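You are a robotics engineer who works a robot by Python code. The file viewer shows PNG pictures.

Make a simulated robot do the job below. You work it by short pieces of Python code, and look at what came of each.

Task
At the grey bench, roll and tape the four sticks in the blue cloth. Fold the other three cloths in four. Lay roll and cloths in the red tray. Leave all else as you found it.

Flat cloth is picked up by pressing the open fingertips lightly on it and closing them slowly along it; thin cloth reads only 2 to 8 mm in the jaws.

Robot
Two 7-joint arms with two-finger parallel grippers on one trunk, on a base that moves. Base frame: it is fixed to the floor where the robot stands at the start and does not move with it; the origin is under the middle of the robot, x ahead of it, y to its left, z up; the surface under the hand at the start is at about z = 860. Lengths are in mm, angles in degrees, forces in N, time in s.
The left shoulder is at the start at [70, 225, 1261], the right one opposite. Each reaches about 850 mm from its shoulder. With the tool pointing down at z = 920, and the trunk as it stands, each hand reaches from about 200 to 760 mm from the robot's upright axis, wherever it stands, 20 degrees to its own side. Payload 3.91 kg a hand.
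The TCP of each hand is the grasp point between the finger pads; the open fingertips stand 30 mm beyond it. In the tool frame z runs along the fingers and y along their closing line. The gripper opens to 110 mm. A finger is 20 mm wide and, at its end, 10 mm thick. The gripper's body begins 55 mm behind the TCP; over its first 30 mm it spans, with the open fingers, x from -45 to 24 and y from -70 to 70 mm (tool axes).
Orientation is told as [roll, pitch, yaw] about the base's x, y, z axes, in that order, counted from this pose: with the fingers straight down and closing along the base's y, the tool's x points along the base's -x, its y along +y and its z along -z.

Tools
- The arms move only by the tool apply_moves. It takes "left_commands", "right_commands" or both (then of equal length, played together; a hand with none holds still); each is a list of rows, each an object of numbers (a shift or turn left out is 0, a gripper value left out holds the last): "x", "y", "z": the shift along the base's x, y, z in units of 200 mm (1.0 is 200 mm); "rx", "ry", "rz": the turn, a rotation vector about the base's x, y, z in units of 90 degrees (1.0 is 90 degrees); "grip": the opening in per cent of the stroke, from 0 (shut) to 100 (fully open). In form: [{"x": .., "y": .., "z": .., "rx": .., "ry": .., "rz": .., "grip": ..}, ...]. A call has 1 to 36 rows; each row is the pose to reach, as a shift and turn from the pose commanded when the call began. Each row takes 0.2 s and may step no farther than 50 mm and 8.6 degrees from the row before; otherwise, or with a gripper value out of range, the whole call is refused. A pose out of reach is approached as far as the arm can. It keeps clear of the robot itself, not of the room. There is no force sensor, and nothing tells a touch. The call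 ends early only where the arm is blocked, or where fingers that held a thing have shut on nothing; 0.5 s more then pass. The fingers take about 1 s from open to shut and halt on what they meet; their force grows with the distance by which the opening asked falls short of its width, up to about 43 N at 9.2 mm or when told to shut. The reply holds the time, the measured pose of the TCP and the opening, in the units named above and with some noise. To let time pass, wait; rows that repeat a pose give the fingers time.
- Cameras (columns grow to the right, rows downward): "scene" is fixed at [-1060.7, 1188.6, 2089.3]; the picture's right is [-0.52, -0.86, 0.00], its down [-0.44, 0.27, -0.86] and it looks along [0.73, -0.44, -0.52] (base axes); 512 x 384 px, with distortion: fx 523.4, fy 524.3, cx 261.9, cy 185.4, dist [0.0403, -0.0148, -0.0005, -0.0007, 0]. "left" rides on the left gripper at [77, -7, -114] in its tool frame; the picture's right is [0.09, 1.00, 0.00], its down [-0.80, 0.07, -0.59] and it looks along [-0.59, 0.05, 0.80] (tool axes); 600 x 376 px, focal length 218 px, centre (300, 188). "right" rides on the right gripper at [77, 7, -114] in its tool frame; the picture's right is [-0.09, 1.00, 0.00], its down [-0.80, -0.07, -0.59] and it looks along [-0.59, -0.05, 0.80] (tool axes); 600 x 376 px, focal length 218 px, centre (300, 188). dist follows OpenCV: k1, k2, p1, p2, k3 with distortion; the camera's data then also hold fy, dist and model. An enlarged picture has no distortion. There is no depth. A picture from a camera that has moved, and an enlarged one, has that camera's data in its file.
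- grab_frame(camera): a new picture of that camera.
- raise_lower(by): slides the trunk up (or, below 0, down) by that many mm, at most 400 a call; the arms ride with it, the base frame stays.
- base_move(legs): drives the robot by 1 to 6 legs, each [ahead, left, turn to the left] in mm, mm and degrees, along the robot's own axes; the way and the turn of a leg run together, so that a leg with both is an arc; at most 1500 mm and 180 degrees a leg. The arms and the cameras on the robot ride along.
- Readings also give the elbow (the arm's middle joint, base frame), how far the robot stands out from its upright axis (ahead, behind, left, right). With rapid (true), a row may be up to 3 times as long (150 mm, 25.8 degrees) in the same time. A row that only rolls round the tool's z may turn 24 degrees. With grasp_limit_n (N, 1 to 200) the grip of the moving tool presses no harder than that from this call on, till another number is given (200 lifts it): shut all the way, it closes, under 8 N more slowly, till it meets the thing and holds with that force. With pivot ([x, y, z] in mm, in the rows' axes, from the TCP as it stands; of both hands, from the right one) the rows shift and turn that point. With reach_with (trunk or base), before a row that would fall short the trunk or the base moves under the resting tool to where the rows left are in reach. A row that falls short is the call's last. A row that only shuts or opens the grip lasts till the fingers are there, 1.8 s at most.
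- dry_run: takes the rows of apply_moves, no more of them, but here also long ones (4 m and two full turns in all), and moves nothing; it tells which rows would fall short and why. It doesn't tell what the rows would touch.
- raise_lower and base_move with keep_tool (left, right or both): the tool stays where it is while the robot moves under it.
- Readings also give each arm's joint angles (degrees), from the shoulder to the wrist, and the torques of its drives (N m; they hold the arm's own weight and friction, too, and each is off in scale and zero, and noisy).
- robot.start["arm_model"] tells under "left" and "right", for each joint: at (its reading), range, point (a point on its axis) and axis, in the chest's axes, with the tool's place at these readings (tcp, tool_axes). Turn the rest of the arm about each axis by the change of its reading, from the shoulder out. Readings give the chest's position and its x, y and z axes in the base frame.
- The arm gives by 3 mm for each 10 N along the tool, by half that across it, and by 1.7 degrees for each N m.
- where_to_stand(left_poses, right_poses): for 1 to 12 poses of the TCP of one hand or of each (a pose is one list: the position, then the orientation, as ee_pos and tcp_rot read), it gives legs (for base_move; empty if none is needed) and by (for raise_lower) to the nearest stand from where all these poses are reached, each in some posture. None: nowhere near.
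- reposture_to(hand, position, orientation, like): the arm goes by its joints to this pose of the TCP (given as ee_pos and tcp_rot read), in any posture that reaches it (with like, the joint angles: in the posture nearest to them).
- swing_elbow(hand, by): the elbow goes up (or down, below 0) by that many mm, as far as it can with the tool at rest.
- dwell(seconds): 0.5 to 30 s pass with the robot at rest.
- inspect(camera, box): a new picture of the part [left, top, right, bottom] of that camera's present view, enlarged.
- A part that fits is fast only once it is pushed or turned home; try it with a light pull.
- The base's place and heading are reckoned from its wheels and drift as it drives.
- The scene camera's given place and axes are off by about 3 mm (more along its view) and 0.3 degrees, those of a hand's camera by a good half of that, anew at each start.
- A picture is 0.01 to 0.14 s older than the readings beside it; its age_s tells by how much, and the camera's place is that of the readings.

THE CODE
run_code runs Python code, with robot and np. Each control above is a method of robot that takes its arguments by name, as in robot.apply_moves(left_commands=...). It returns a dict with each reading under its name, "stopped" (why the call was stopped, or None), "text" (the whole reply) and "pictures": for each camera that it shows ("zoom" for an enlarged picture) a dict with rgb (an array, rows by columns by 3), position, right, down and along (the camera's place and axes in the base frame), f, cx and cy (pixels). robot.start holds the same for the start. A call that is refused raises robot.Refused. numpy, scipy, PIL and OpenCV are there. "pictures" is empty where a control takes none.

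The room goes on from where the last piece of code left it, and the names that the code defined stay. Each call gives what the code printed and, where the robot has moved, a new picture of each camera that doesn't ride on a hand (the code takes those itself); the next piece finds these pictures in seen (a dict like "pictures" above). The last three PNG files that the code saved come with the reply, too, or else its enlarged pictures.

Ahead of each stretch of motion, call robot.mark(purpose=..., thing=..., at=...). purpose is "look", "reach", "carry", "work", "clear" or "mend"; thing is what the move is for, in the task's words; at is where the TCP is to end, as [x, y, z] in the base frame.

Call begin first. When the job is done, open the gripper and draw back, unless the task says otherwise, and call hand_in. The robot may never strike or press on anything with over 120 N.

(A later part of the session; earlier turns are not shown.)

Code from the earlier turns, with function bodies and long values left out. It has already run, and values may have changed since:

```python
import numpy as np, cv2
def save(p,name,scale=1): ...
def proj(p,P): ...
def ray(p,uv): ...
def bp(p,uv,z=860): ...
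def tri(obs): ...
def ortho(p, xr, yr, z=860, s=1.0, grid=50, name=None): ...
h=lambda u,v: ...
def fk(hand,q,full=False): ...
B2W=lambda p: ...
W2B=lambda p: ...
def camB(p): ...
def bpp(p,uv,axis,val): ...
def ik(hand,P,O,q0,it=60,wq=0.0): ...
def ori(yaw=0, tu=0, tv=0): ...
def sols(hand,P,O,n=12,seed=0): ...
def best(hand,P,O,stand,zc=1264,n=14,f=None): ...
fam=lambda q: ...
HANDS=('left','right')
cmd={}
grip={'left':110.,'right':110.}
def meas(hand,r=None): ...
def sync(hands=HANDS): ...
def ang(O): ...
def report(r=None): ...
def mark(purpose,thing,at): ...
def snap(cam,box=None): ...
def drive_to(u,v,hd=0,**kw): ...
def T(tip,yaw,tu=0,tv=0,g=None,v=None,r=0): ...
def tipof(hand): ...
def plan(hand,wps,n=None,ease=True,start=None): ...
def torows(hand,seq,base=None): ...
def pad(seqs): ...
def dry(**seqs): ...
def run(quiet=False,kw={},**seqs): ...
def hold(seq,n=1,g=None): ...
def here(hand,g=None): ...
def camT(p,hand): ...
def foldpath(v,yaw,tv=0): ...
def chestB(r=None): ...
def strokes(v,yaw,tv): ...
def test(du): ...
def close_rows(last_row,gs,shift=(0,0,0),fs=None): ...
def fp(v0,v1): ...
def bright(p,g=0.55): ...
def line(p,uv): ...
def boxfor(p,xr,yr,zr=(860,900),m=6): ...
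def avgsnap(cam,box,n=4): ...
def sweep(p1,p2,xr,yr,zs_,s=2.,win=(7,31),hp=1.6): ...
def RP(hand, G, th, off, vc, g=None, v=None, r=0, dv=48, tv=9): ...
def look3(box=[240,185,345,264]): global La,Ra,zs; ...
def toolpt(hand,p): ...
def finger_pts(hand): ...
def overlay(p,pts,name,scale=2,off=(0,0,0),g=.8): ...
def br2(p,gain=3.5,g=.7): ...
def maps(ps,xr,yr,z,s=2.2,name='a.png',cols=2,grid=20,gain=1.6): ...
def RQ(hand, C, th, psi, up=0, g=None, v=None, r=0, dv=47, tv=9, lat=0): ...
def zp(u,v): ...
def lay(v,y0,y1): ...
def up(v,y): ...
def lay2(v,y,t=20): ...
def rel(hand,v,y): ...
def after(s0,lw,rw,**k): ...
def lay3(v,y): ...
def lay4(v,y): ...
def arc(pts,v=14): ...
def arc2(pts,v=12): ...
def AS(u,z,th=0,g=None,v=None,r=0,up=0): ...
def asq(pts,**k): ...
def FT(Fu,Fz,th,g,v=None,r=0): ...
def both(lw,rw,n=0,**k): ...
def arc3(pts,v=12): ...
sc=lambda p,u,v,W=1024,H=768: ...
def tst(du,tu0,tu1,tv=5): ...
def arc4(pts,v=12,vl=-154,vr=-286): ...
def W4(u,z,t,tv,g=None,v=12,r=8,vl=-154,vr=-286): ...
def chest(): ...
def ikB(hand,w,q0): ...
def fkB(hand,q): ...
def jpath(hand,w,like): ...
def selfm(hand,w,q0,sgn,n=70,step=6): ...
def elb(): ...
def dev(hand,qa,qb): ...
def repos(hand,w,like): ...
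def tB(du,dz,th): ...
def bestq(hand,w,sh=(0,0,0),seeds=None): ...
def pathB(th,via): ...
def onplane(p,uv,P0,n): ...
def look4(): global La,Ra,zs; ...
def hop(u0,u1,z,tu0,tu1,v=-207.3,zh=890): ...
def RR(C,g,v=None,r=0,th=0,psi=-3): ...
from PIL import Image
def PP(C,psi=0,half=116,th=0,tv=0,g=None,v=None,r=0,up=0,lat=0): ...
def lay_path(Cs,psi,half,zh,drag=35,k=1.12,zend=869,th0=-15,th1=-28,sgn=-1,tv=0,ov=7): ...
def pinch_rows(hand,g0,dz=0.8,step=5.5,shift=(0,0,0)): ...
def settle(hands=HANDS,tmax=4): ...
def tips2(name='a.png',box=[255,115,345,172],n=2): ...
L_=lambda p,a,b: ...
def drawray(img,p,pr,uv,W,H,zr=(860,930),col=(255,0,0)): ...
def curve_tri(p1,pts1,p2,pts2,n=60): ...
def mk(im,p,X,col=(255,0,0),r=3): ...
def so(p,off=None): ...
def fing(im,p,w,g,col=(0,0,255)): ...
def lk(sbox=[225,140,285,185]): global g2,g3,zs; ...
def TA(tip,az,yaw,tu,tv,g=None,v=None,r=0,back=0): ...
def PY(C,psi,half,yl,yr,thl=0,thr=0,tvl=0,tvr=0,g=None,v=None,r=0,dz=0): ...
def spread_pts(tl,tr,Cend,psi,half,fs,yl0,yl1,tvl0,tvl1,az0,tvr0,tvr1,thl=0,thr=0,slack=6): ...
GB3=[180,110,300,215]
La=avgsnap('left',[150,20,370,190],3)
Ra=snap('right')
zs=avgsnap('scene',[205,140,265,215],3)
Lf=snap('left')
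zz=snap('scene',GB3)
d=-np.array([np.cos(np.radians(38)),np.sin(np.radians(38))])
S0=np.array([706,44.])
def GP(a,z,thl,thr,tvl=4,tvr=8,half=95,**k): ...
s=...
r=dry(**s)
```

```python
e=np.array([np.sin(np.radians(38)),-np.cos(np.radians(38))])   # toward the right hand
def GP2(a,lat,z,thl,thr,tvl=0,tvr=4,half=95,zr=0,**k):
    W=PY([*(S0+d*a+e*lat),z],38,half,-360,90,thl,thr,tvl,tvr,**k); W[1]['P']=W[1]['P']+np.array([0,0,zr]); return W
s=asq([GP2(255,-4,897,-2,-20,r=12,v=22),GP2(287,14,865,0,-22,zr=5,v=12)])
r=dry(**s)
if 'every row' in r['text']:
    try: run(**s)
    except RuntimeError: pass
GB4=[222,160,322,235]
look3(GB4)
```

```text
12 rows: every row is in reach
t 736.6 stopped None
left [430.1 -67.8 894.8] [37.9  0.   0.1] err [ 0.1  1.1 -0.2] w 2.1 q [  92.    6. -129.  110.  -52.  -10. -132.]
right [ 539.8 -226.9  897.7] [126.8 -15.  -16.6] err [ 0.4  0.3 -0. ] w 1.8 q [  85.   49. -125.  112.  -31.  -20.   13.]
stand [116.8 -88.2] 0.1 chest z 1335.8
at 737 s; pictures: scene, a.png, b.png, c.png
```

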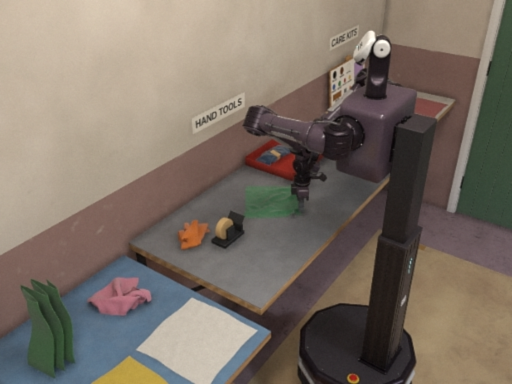

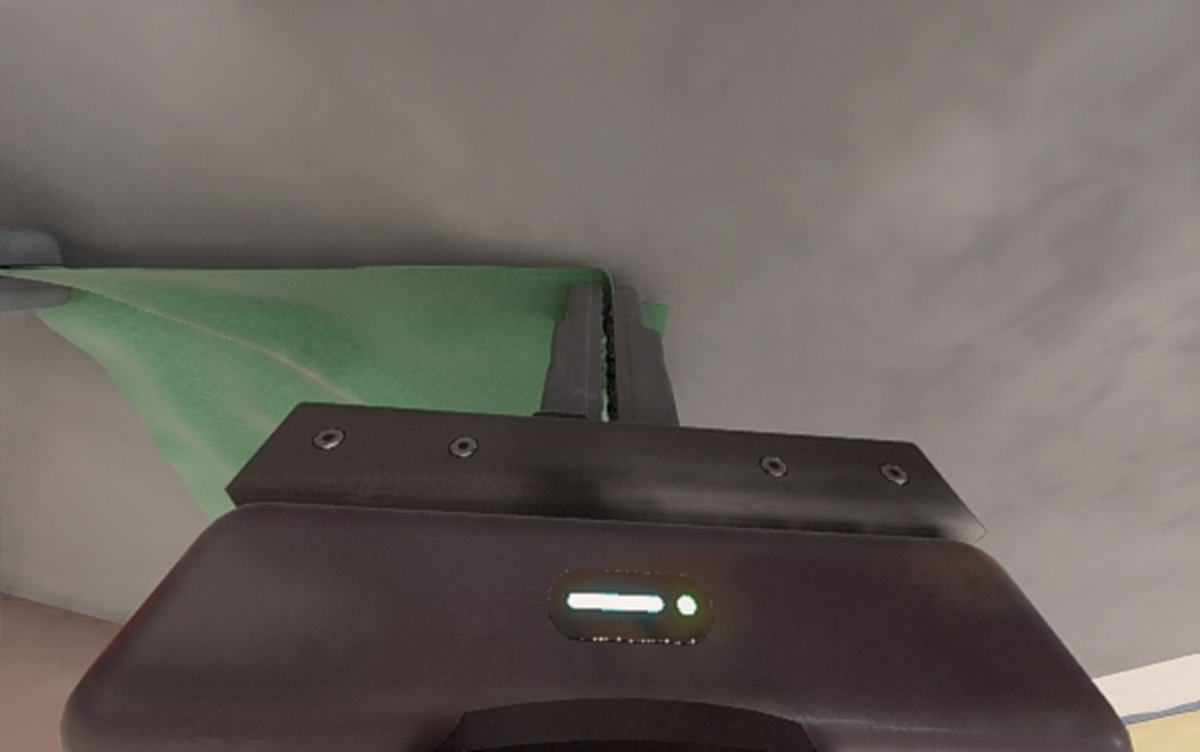

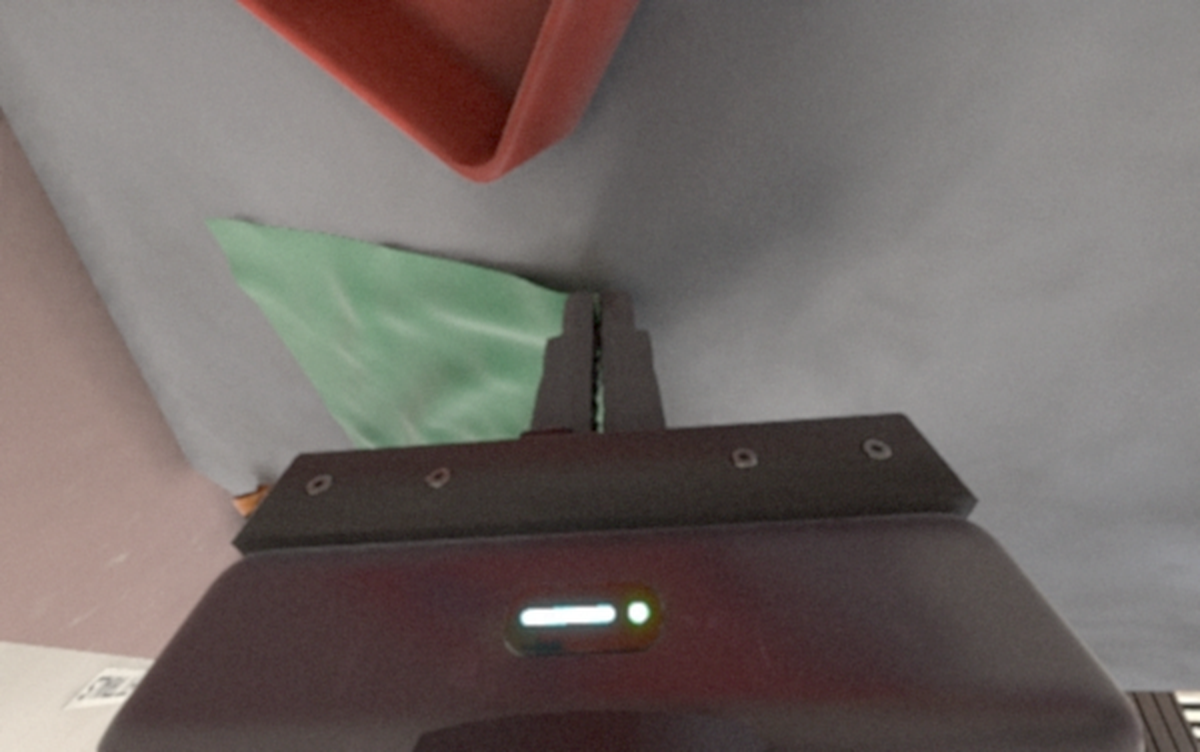

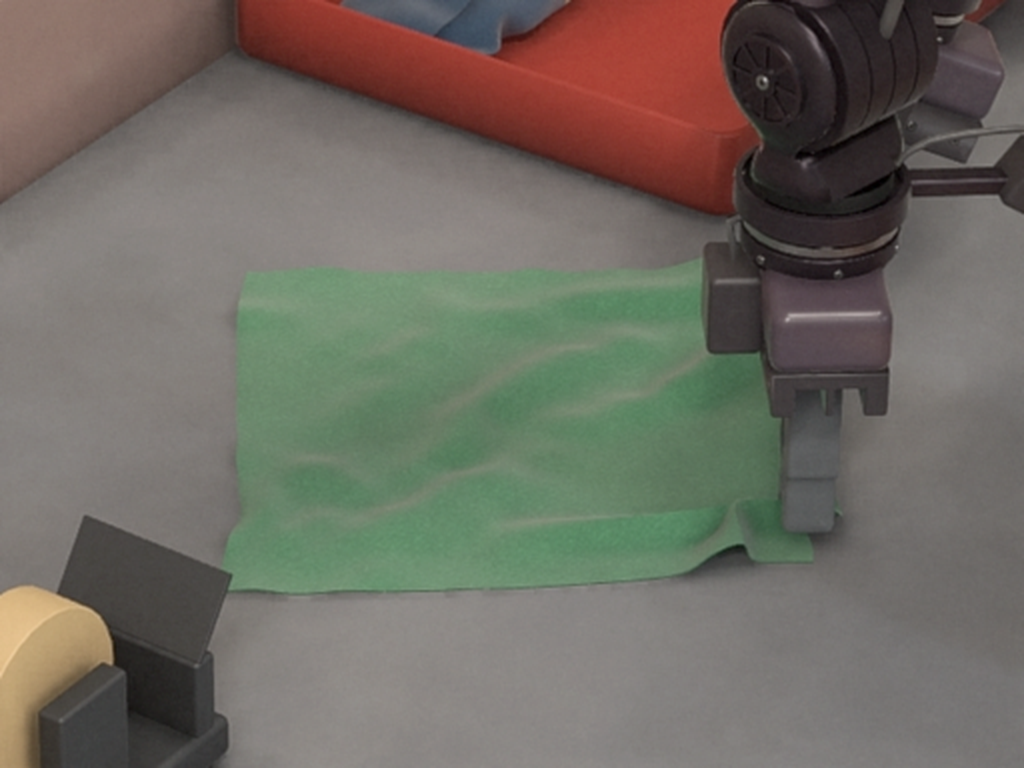

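```python
mark('clear','green cloth',[420,-50,930])
for k in HANDS: grip[k]=2.
Pl,Ol=cmd['left']; Pr,Or=cmd['right']
dz=np.array([0,0,-4.9]); out=np.r_[-e,0]; fw=np.r_[d,0]
L=[(Pl+dz*.6,Ol,0.),(Pl+dz,Ol,0.)]
for g,a in ((12,2),(24,6),(36,12),(48,18),(48,23),(48,25)): L.append((Pl+dz+out*a+fw*a*.2,Ol,float(g)))
R=[(Pr,Or,0.)]*5+[(Pr+np.array([0,0,1.2]),Or,24.),(Pr+np.array([0,0,2.4]),Or,24.),(Pr+np.array([0,0,3.]),Or,24.)]
s=dict(left=L,right=R)
s=after(s,[dict(P=L[-1][0]+np.array([0,0,40]),O=Ol,g=50,v=18,r=0)],[dict(P=R[-1][0]-45*Or[:,2]+fw*4,O=Or,g=30,v=18,r=0)])
try: run(**s,kw=dict(grasp_limit_n=200))
except RuntimeError: pass
look3(GB4)
```

```text
t 739.4 stopped None
left [410.9 -50.5 930. ] [37.9  0.2  0. ] err [ 0.2  1.7 -0.1] w 48.1 q [  97.   10. -127.  120.  -55.  -10. -128.]
right [ 525.6 -242.2  942.5] [126.7 -15.4 -16.6] err [0.7 0.2 0.1] w 28.6 q [  92.   56. -125.  121.  -37.  -19.   14.]
stand [116.8 -88.2] 0.1 chest z 1335.3
at 739 s; pictures: scene, a.png, b.png, c.png
```

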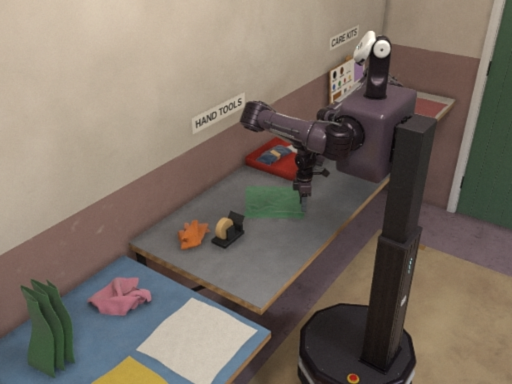

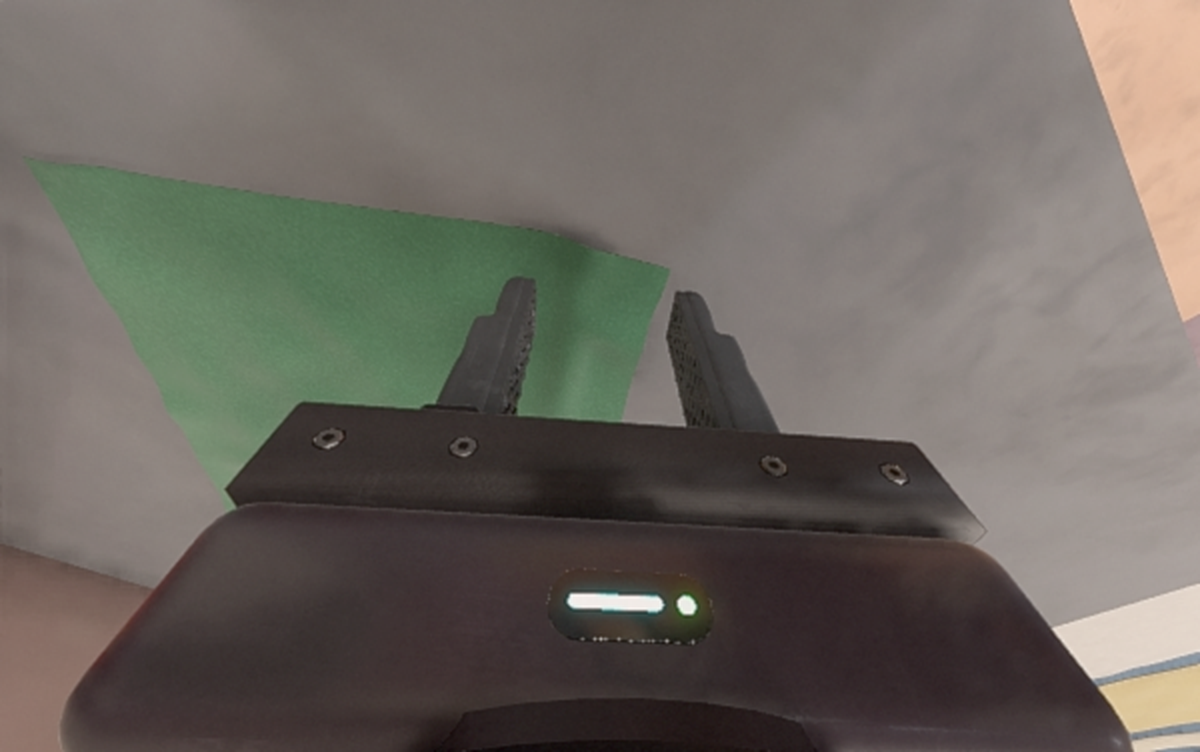

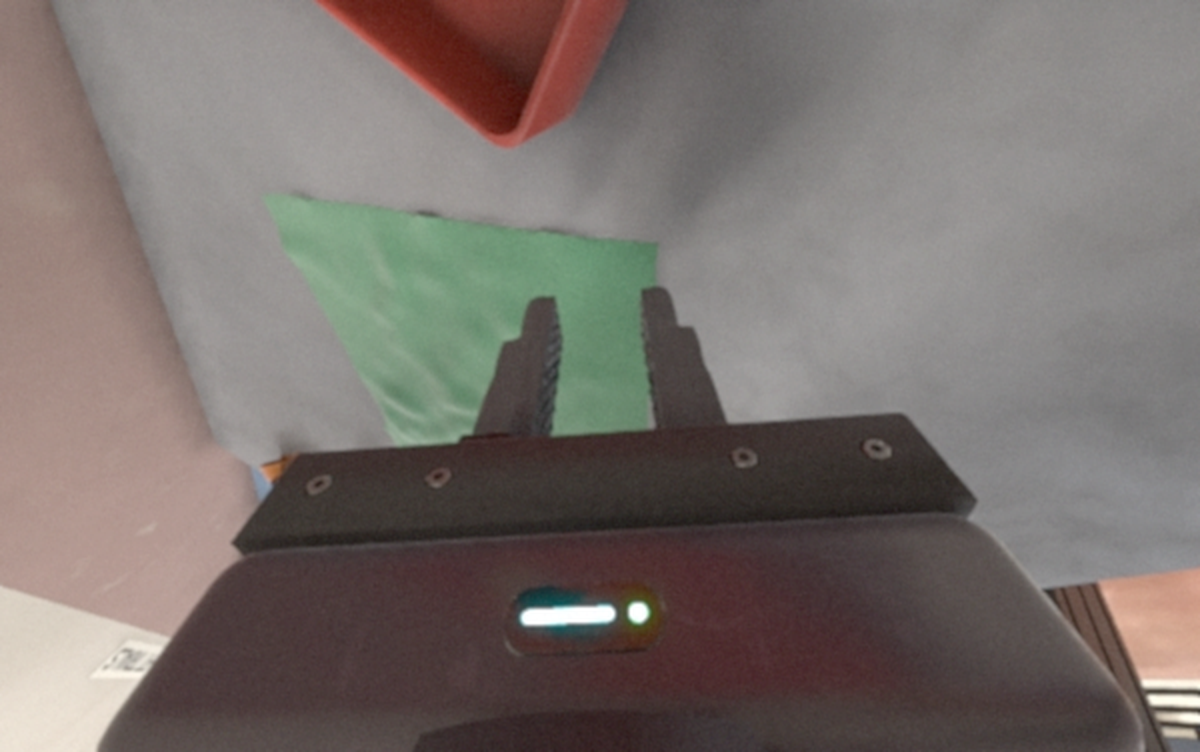

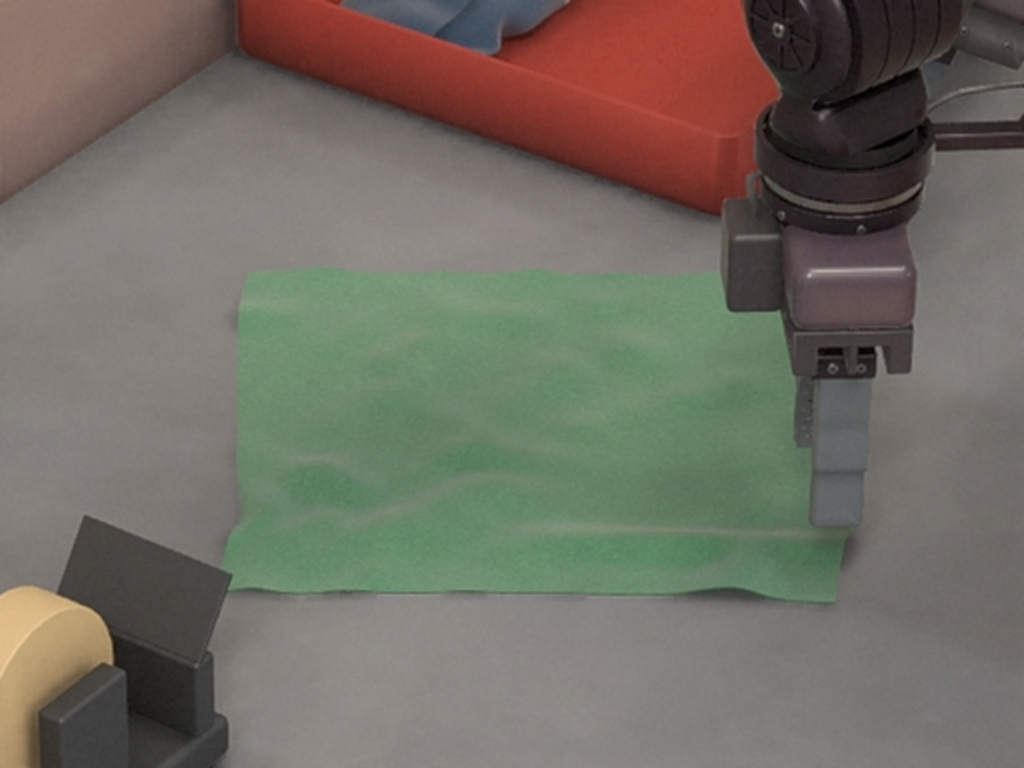

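```python
Bc=bp(La,h(670,269),861); Cl=bp(La,h(25,158),861); Cr=bp(Ra,h(657,243),861); Dc=bp(Ra,h(264,196),861)
zso=so(zs); Bs=bp(zso,sc(zs,835,602),861); Ds=bp(zso,sc(zs,246,272),861); As=bp(zso,sc(zs,222,590),861)
print(Bc,Bs,Cl,Cr,Dc,Ds,As)
Ac=As+((Bc-Bs)+(Dc-Ds))/2; Cc=Cr
print([round(np.linalg.norm(a-b_),1) for a,b_ in ((Ac,Bc),(Bc,Cc),(Cc,Dc),(Dc,Ac))])
mL=(Ac+Bc)/2; mR=(Cc+Dc)/2; print(mL,mR,np.degrees(np.arctan2(-(mL-mR)[0],(mL-mR)[1])))
maps([zso,La,Ra],(380,790),(-260,160),861,s=1.25,gain=1.3,cols=3)
```

```text
[388.5 -29.  861. ] [388.8 -23.6 861. ] [ 527.  -242.7  861. ] [ 530.5 -240.8  861. ] [735.  -93.6 861. ] [735.2 -95.  861. ] [596.1 110.4 861. ]
[np.float64(248.8), np.float64(255.1), np.float64(252.0), np.float64(245.3)]
[492.2  39.7 861. ] [ 632.8 -167.2  861. ] 34.19203653486216
at 739 s; pictures: a.png
```

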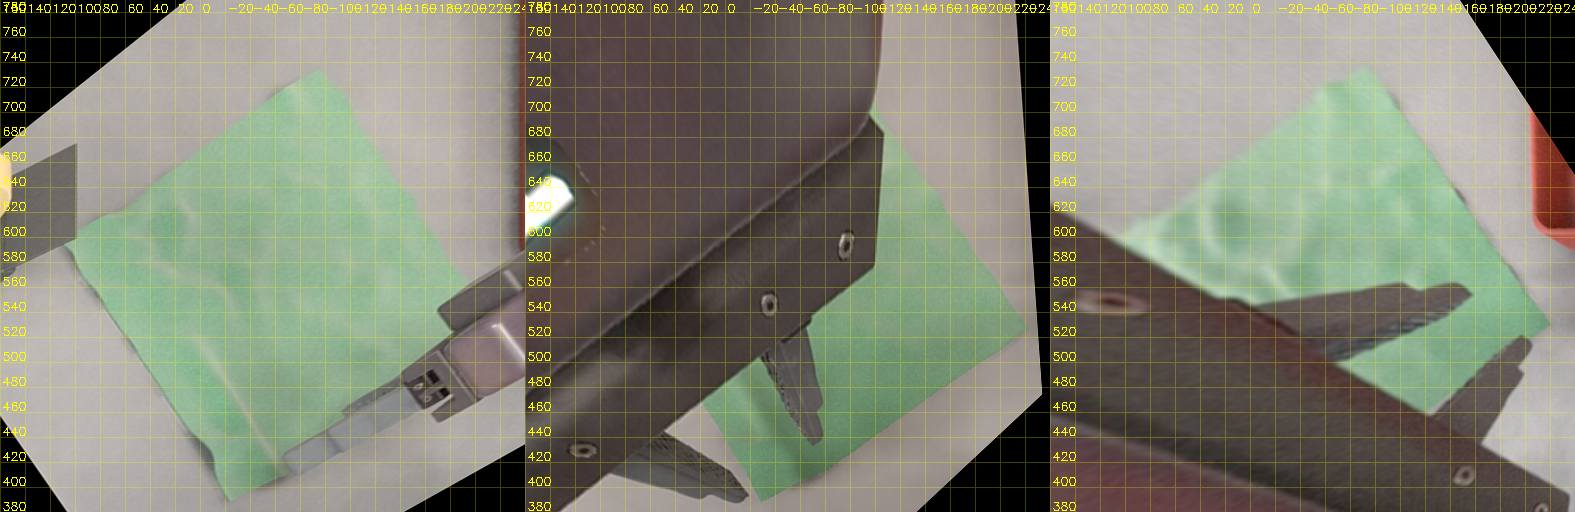

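```python
C1=(mL+mR)[:2]/2; psi1=34.2
def QP(C,psi,half,th=0,tv=0,yl=-270,up=0,**k):
    W=PY(C,psi,half,yl,90,th,th,tv,tv,**k)
    for w in W: w['P']=w['P']-up*w['O'][:,2]
    return W
mark('reach','green cloth',[*C1,945])
s=asq([QP([*C1,918],psi1,111,g=56)]); print(len(s['left'])); r=dry(**s)
if 'every row' in r['text']: run(**s)
La=snap('left'); Ra=snap('right')
Image.fromarray(bright(La,.7)).resize((1200,752),Image.LANCZOS).save('a.png'); Image.fromarray(bright(Ra,.7)).resize((1200,752),Image.LANCZOS).save('b.png')
```

```text
12
12 rows: every row is in reach
t 742.8 stopped None
left [500.   30.5 947.8] [124.4   0.2   0. ] err [-0.   2.4 -0.2] w 54.1 q [  95.   32. -121.  114.  -62.   -7.  -67.]
right [ 625.7 -154.5  947.7] [124.3  -0.1  -0.3] err [ 0.9  1.  -0.3] w 55.6 q [  91.   15. -116.   81.  -65.    5.   32.]
stand [116.8 -88.2] 0.1 chest z 1336.2
at 743 s; pictures: scene, a.png, b.png
```

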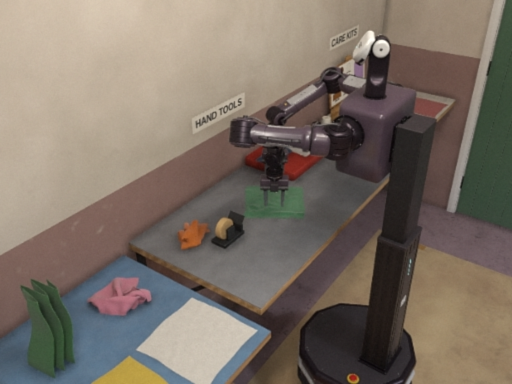

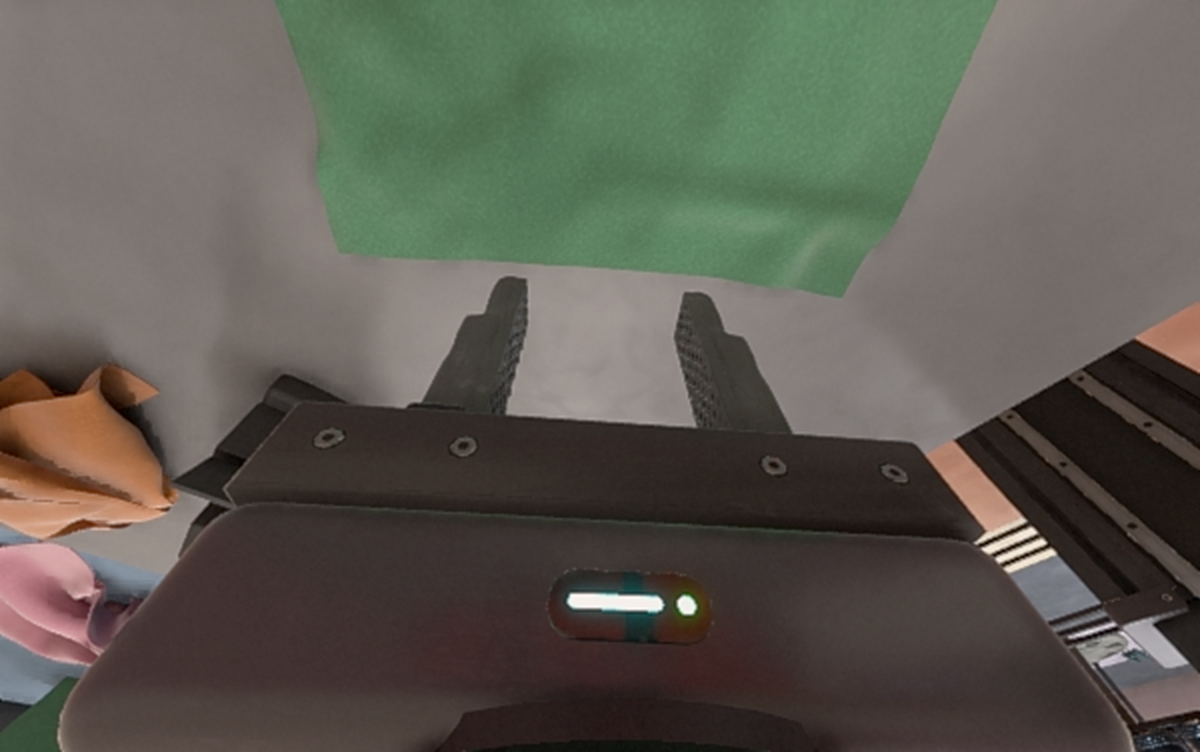

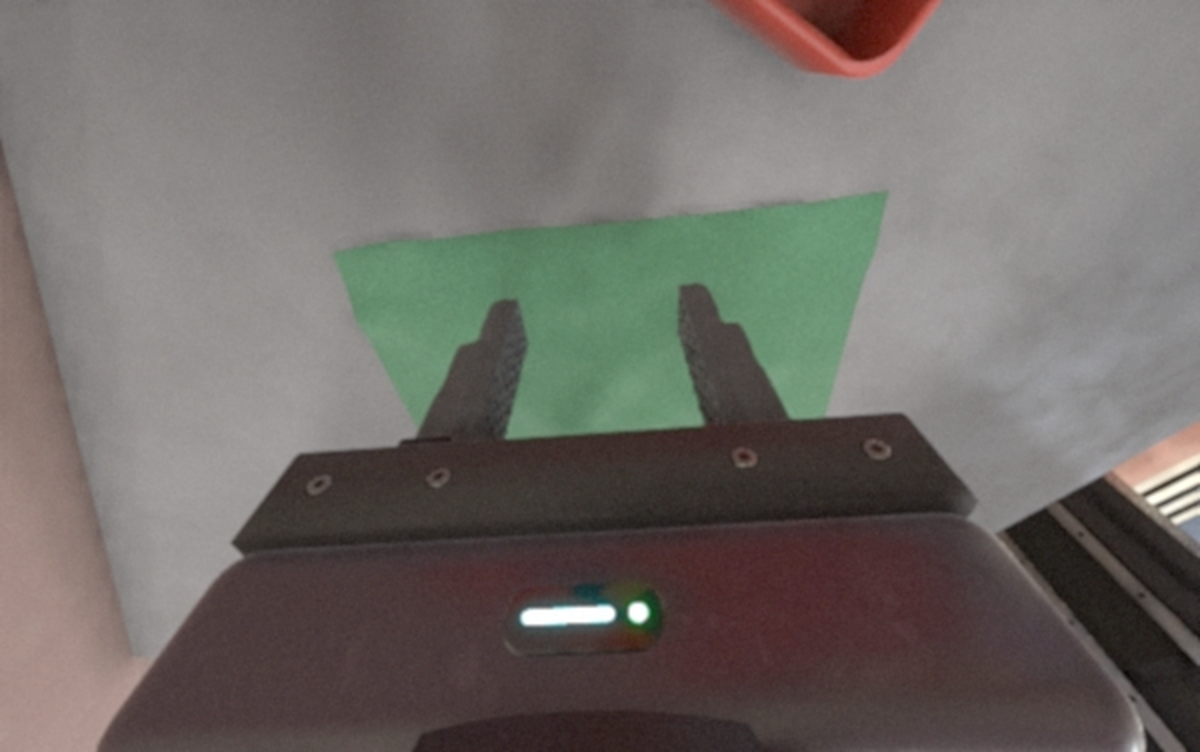

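```python
sync()
Ac=bp(La,h(339,253),861); Bc=bp(La,h(843,297),861); Dc=bp(Ra,h(333,253),861); Cc=bp(Ra,h(888,191),861)
eL=bp(La,h(592,267),861); eR=bp(Ra,h(610,223),861)
print(Ac,Bc,Cc,Dc,eL,eR)
mL=(Ac+Bc)/2; mR=(Cc+Dc)/2; n=(mL-mR)/np.linalg.norm(mL-mR)
mL=mL+n*((eL-mL)@n); mR=mR+n*((eR-mR)@n)
psi1=float(np.degrees(np.arctan2(-n[0],n[1]))); C1=(mL+mR)[:2]/2; hf1=np.linalg.norm(mL-mR)/2-13.5; print(C1,psi1,hf1)
mark('reach','green cloth',[*C1,889])
s=asq([QP([*C1,874],psi1,hf1,g=56,r=4),QP([*C1,859.0],psi1,hf1,g=56,v=7)])
run(**s,kw=dict(grasp_limit_n=20))
mark('work','green cloth',[*C1,889])
s={k:[(cmd[k][0],cmd[k][1],g) for g in (42.,28.,14.,0.)] for k in HANDS}
try: run(**s)
except RuntimeError: pass
settle()
look3([222,160,322,235]); tips2('a.png')
maps([La,Ra],(380,760),(-260,140),861,s=1.8,gain=1.3,name='b.png')
```

```text
[595.9 107.4 861. ] [389.9 -31.5 861. ] [ 531.  -240.4  861. ] [736.4 -92.9 861. ] [498.7  36.8 861. ] [ 629.2 -169.3  861. ]
[564.4 -65.9] 34.52647565555109 108.42157551209296
t 744.0 stopped None
left [502.8  22.5 891. ] [124.3  -0.3   0.1] err [-0.1 -0.9  2. ] w 54.0 q [  88.   28. -124.  106.  -56.  -11.  -70.]
right [ 625.3 -155.8  890.8] [124.4  -0.2   0.2] err [-0.6 -0.5  1.8] w 55.6 q [  86.   12. -120.   74.  -59.    3.   30.]
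stand [116.8 -88.2] 0.1 chest z 1335.6
t 749.0 stopped None
left [502.8  22.3 890.9] [124.7  -0.4   0.2] err [-0.1 -1.1  1.9] w 2.2 q [  88.   28. -124.  106.  -56.  -11.  -70.]
right [ 625.6 -155.2  890.9] [124.6  -0.2   0.1] err [-0.3  0.   1.9] w 2.2 q [  86.   12. -120.   74.  -59.    3.   30.]
stand [116.8 -88.2] 0.1 chest z 1335.4
at 749 s; pictures: scene, c.png, a.png, b.png
```

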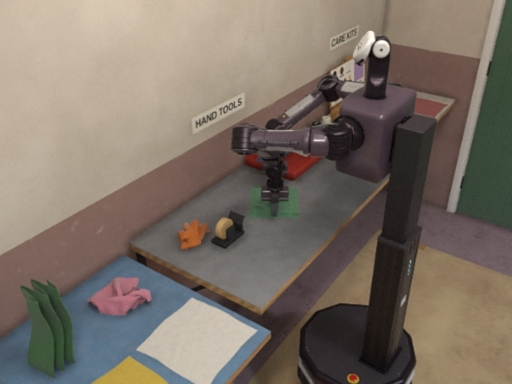

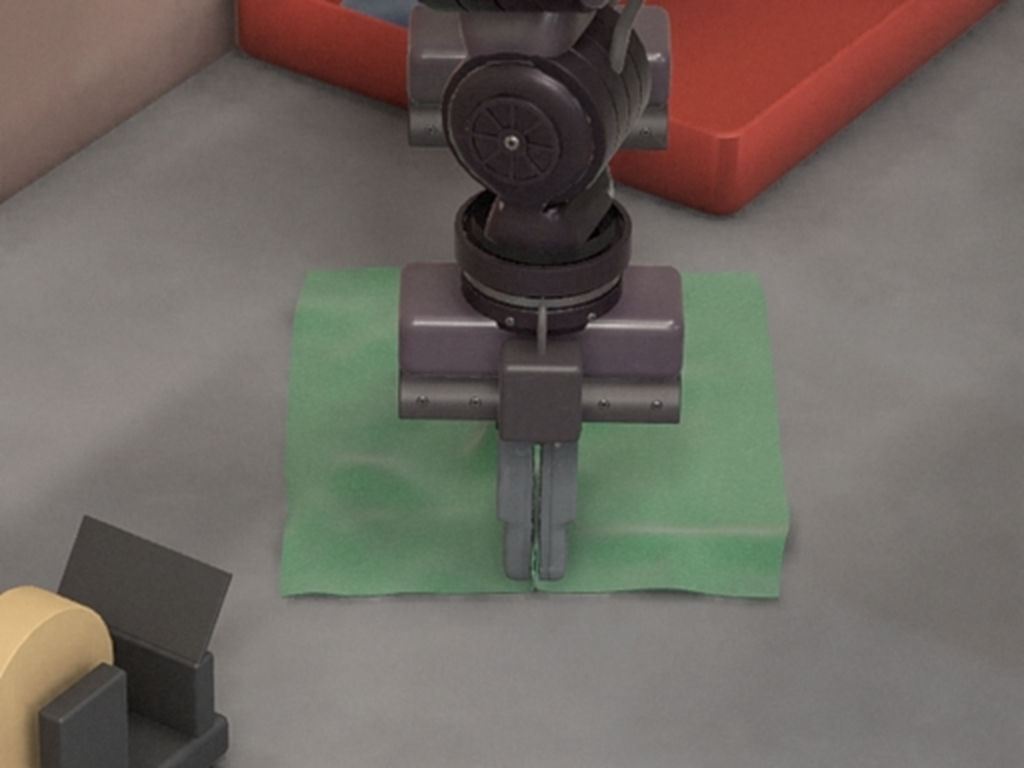

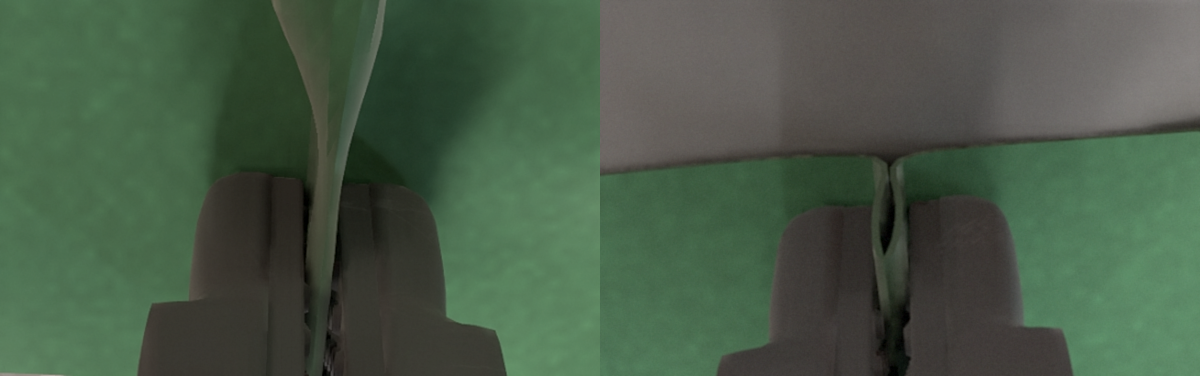

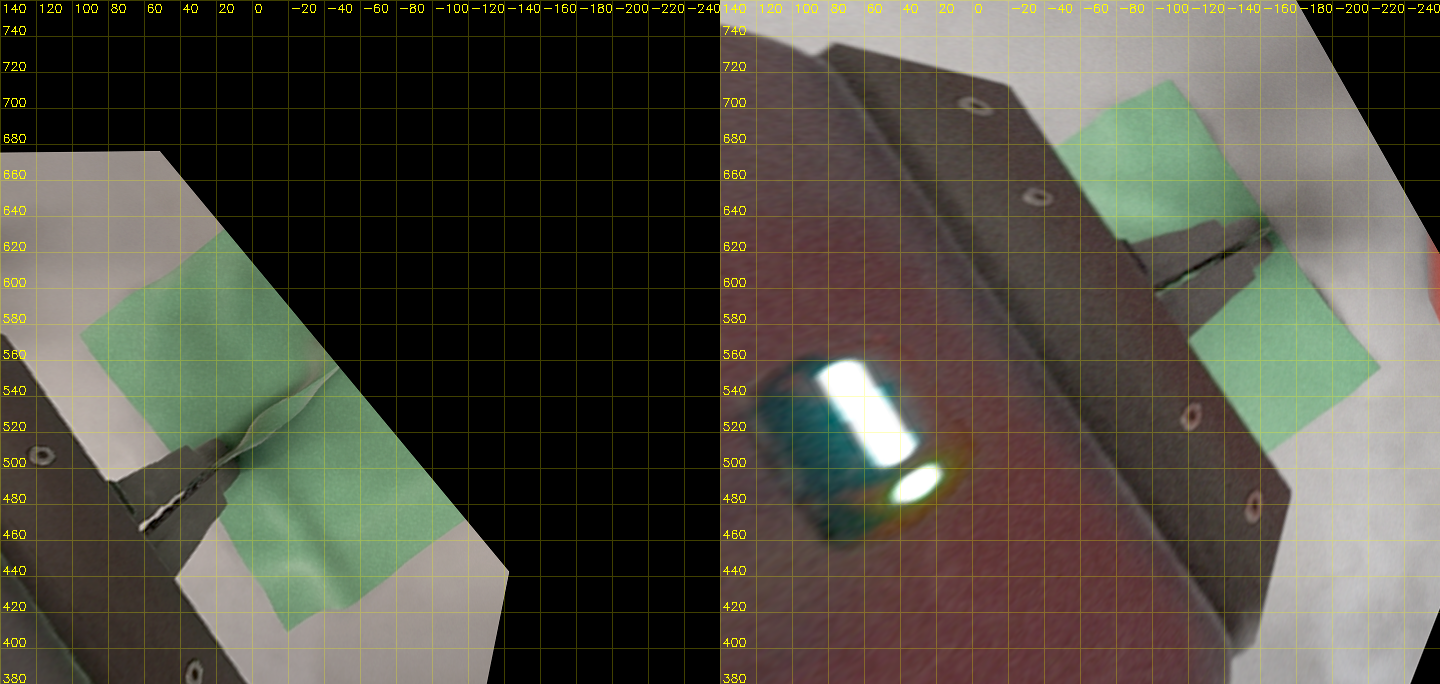

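```python
psiL=38; d=-np.array([np.cos(np.radians(psiL)),np.sin(np.radians(psiL))]); S0=np.array([632,6.])
mark('work','green cloth',[*S0,1005])
s=asq([QP([*C1,966],psi1,hf1+.8,g=0,v=24,r=14),QP([*(S0+d*30),984],37,hf1+1.2,th=-10,v=20,r=12),QP([*S0,976],psiL,hf1+1.2,th=-15,v=14)])
r=dry(**s)
if 'every row' in r['text']:
    try: run(**s)
    except RuntimeError: pass
look3([215,150,305,218])
```

```text
11 rows: every row is in reach
t 751.8 stopped None
left [ 558.1   87.1 1005.6] [127.  -12.   -8.8] err [-0.2 -0.5  0.6] w 2.2 q [ 105.   35. -122.  116.  -70.  -13.  -64.]
right [ 693.   -85.2 1005.3] [127.  -12.   -8.8] err [-0.3 -0.1  0.3] w 2.2 q [  95.   11. -113.   76.  -57.    3.   29.]
stand [116.8 -88.2] 0.1 chest z 1335.6
at 752 s; pictures: scene, a.png, b.png, c.png
```

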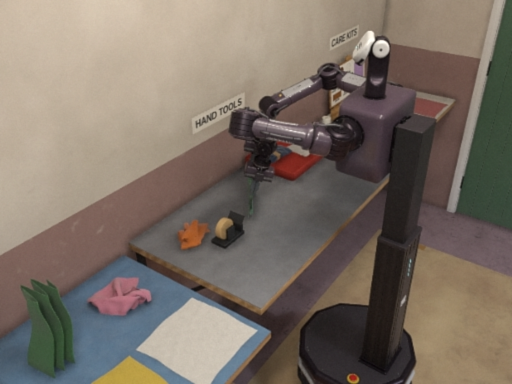

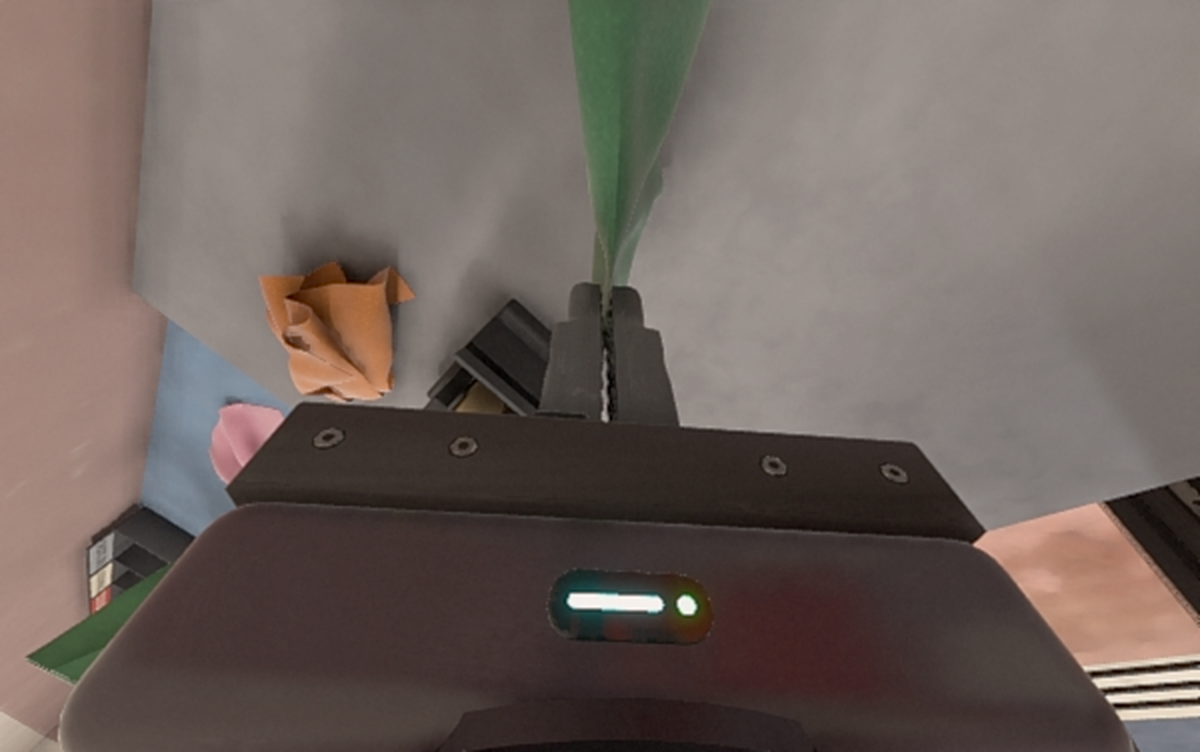

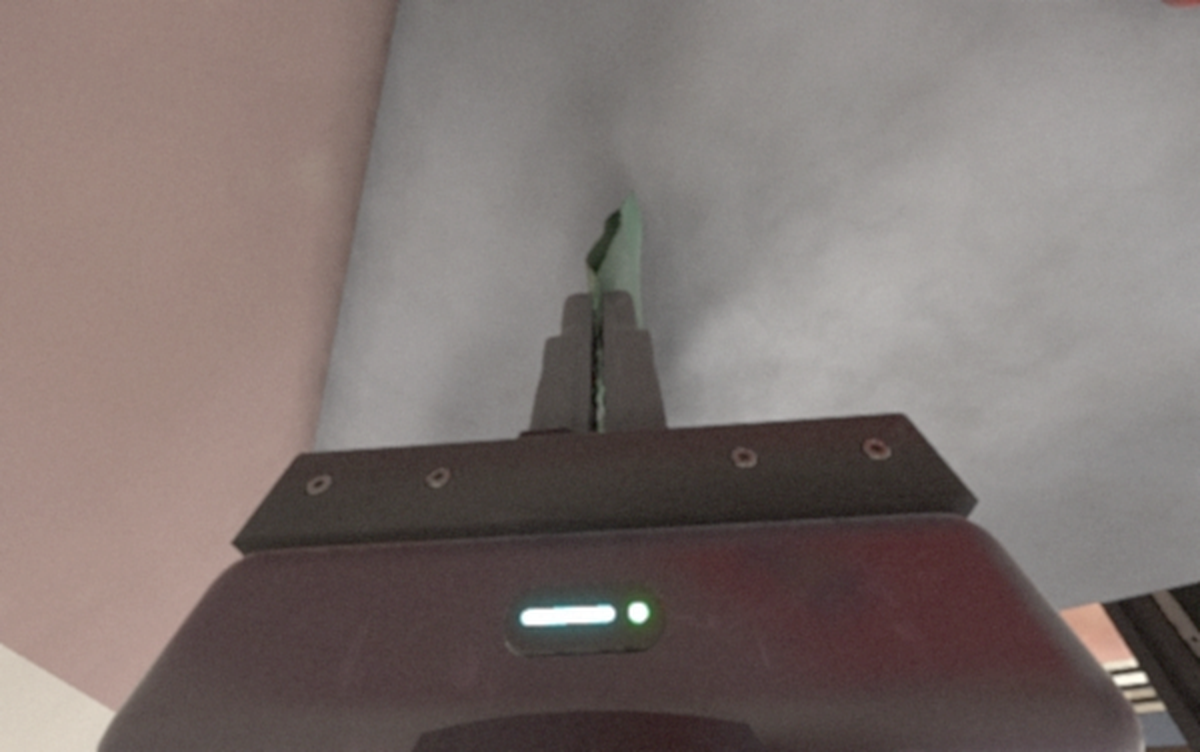

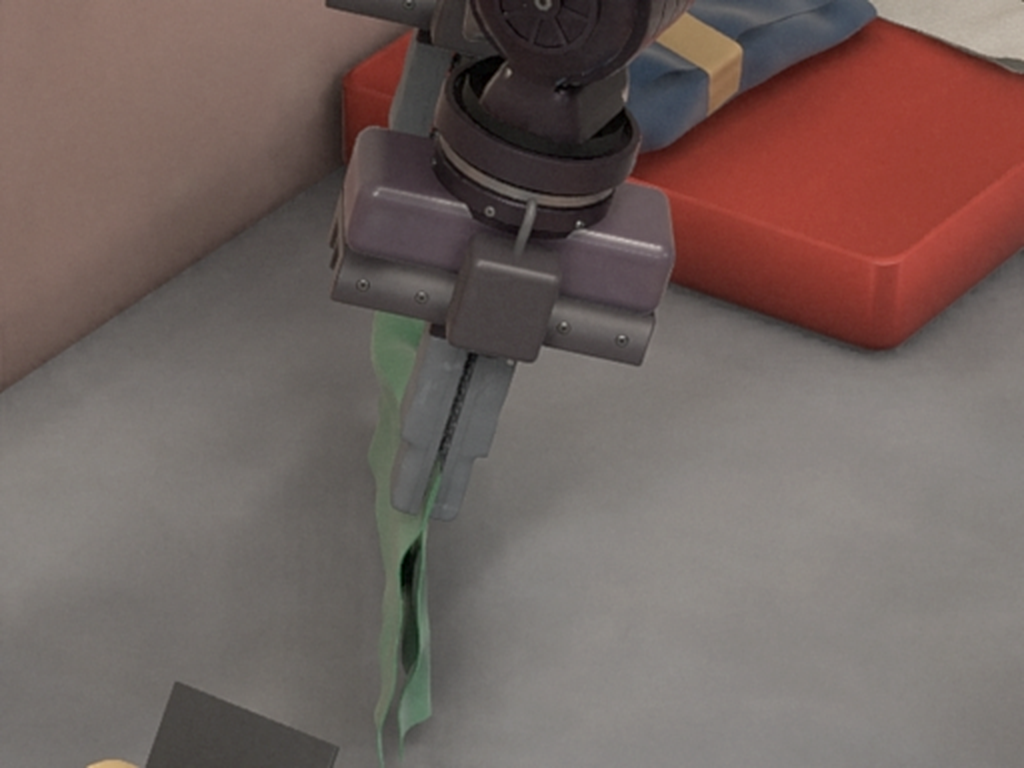

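```python
hf=hf1+1.2
def LP(a,z,th,**k): return QP([*(S0+d*a),z],psiL,hf,th=th,**k)
mark('work','green cloth',[*(S0+d*132),897])
s=asq([LP(1,961,-16,r=6,v=14),LP(13,952,-17,r=5,v=14),LP(38,947,-18,r=10,v=16),LP(62,928,-20,v=16)]); r=dry(**s)
if 'every row' in r['text']:
    try: run(**s)
    except RuntimeError: pass
look3([222,160,312,228])
```

```text
7 rows: every row is in reach
t 754.0 stopped None
left [507.   46.5 956. ] [126.1 -16.2 -12.1] err [-0.6 -1.4 -0.2] w 2.2 q [  96.   22. -124.  118.  -72.  -24.  -46.]
right [ 642.4 -125.4  956.8] [126.1 -15.8 -11.8] err [-0.2 -0.5  0.6] w 2.2 q [  91.   24. -116.   93.  -48.  -11.   30.]
stand [116.8 -88.2] 0.1 chest z 1336.5
at 754 s; pictures: scene, a.png, b.png, c.png
```

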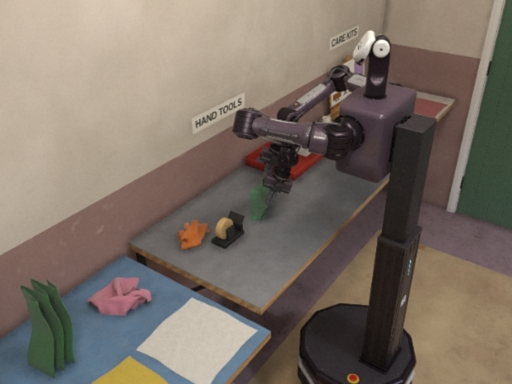

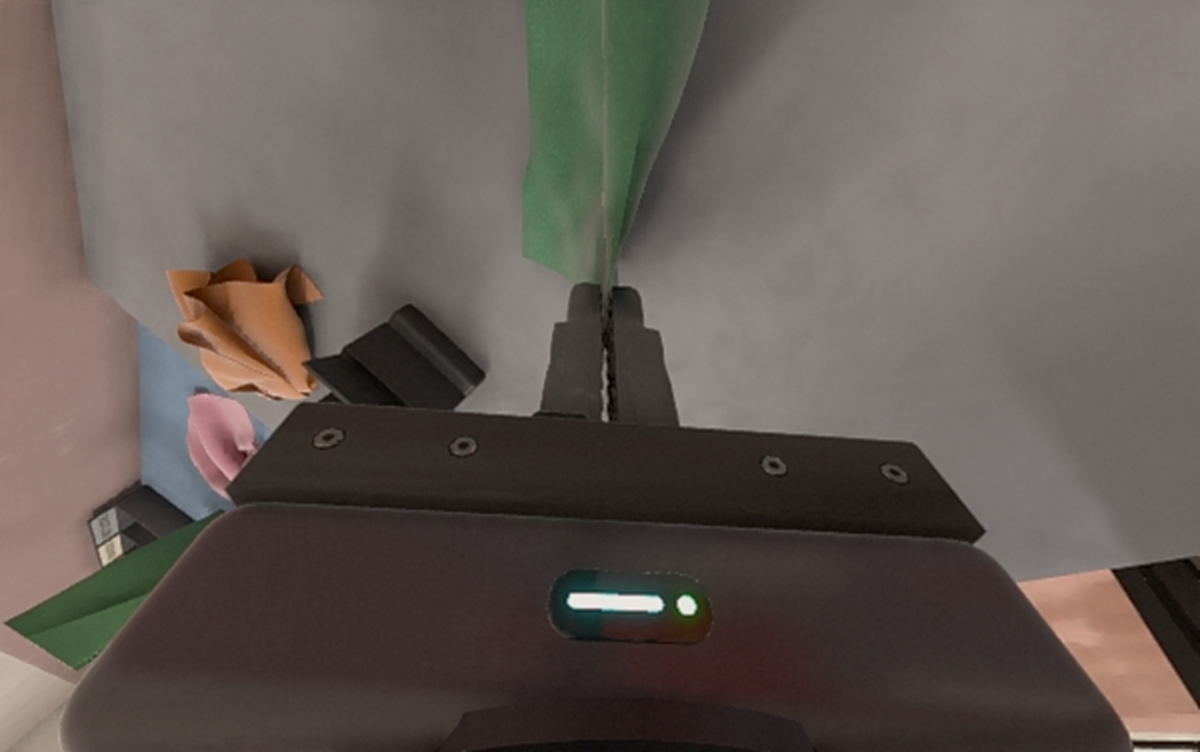

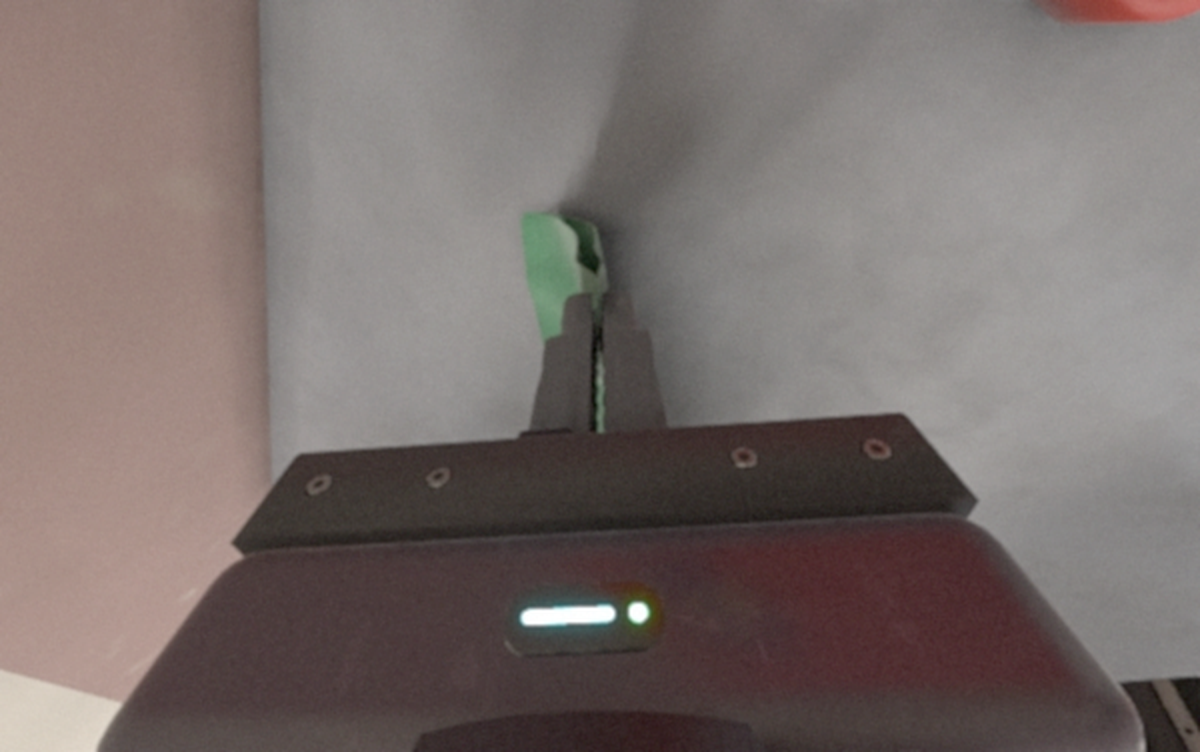

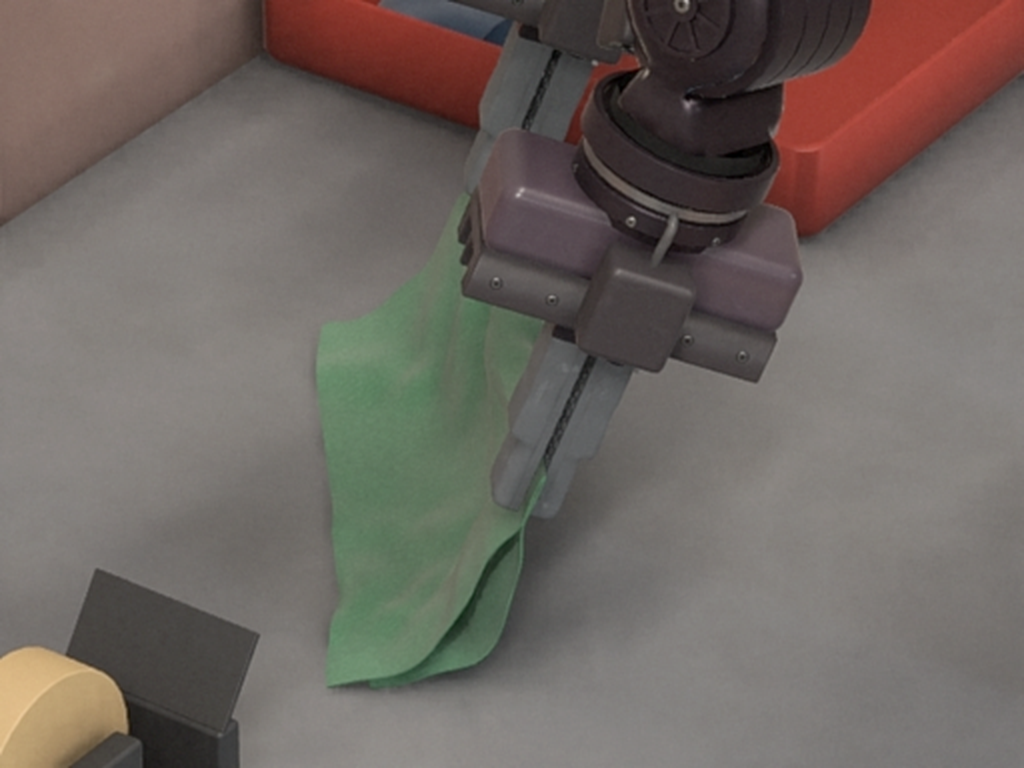

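```python
s=asq([LP(130,869.5,-26,v=17)]); r=dry(**s)
if 'every row' in r['text']:
    try: run(**s,quiet=True)
    except RuntimeError: pass
    mark('clear','green cloth',[*(S0+d*150),940])
    for k in HANDS: grip[k]=3.
    s=asq([LP(130,872.5,-26,g=22)],n=2); s={k:hold(v,2) for k,v in s.items()}
    s=after(s,*[[w] for w in LP(130,872.5,-22,g=28,up=42,v=18)])
    try: run(**s,kw=dict(grasp_limit_n=200))
    except RuntimeError: pass
look3([232,168,312,228])
```

```text
7 rows: every row is in reach
t 758.7 stopped None
left [441.1  -5.1 939.3] [125.6 -18.1 -13.4] err [ 0.3 -0.9  0. ] w 27.1 q [  96.    1. -128.  120.  -74.  -23.  -23.]
right [ 575.4 -177.4  939.2] [125.8 -17.4 -13.1] err [-0.4 -0.4 -0.1] w 27.1 q [  91.   37. -121.  110.  -41.  -21.   27.]
stand [116.8 -88.2] 0.1 chest z 1336.2
at 759 s; pictures: scene, a.png, b.png, c.png
```

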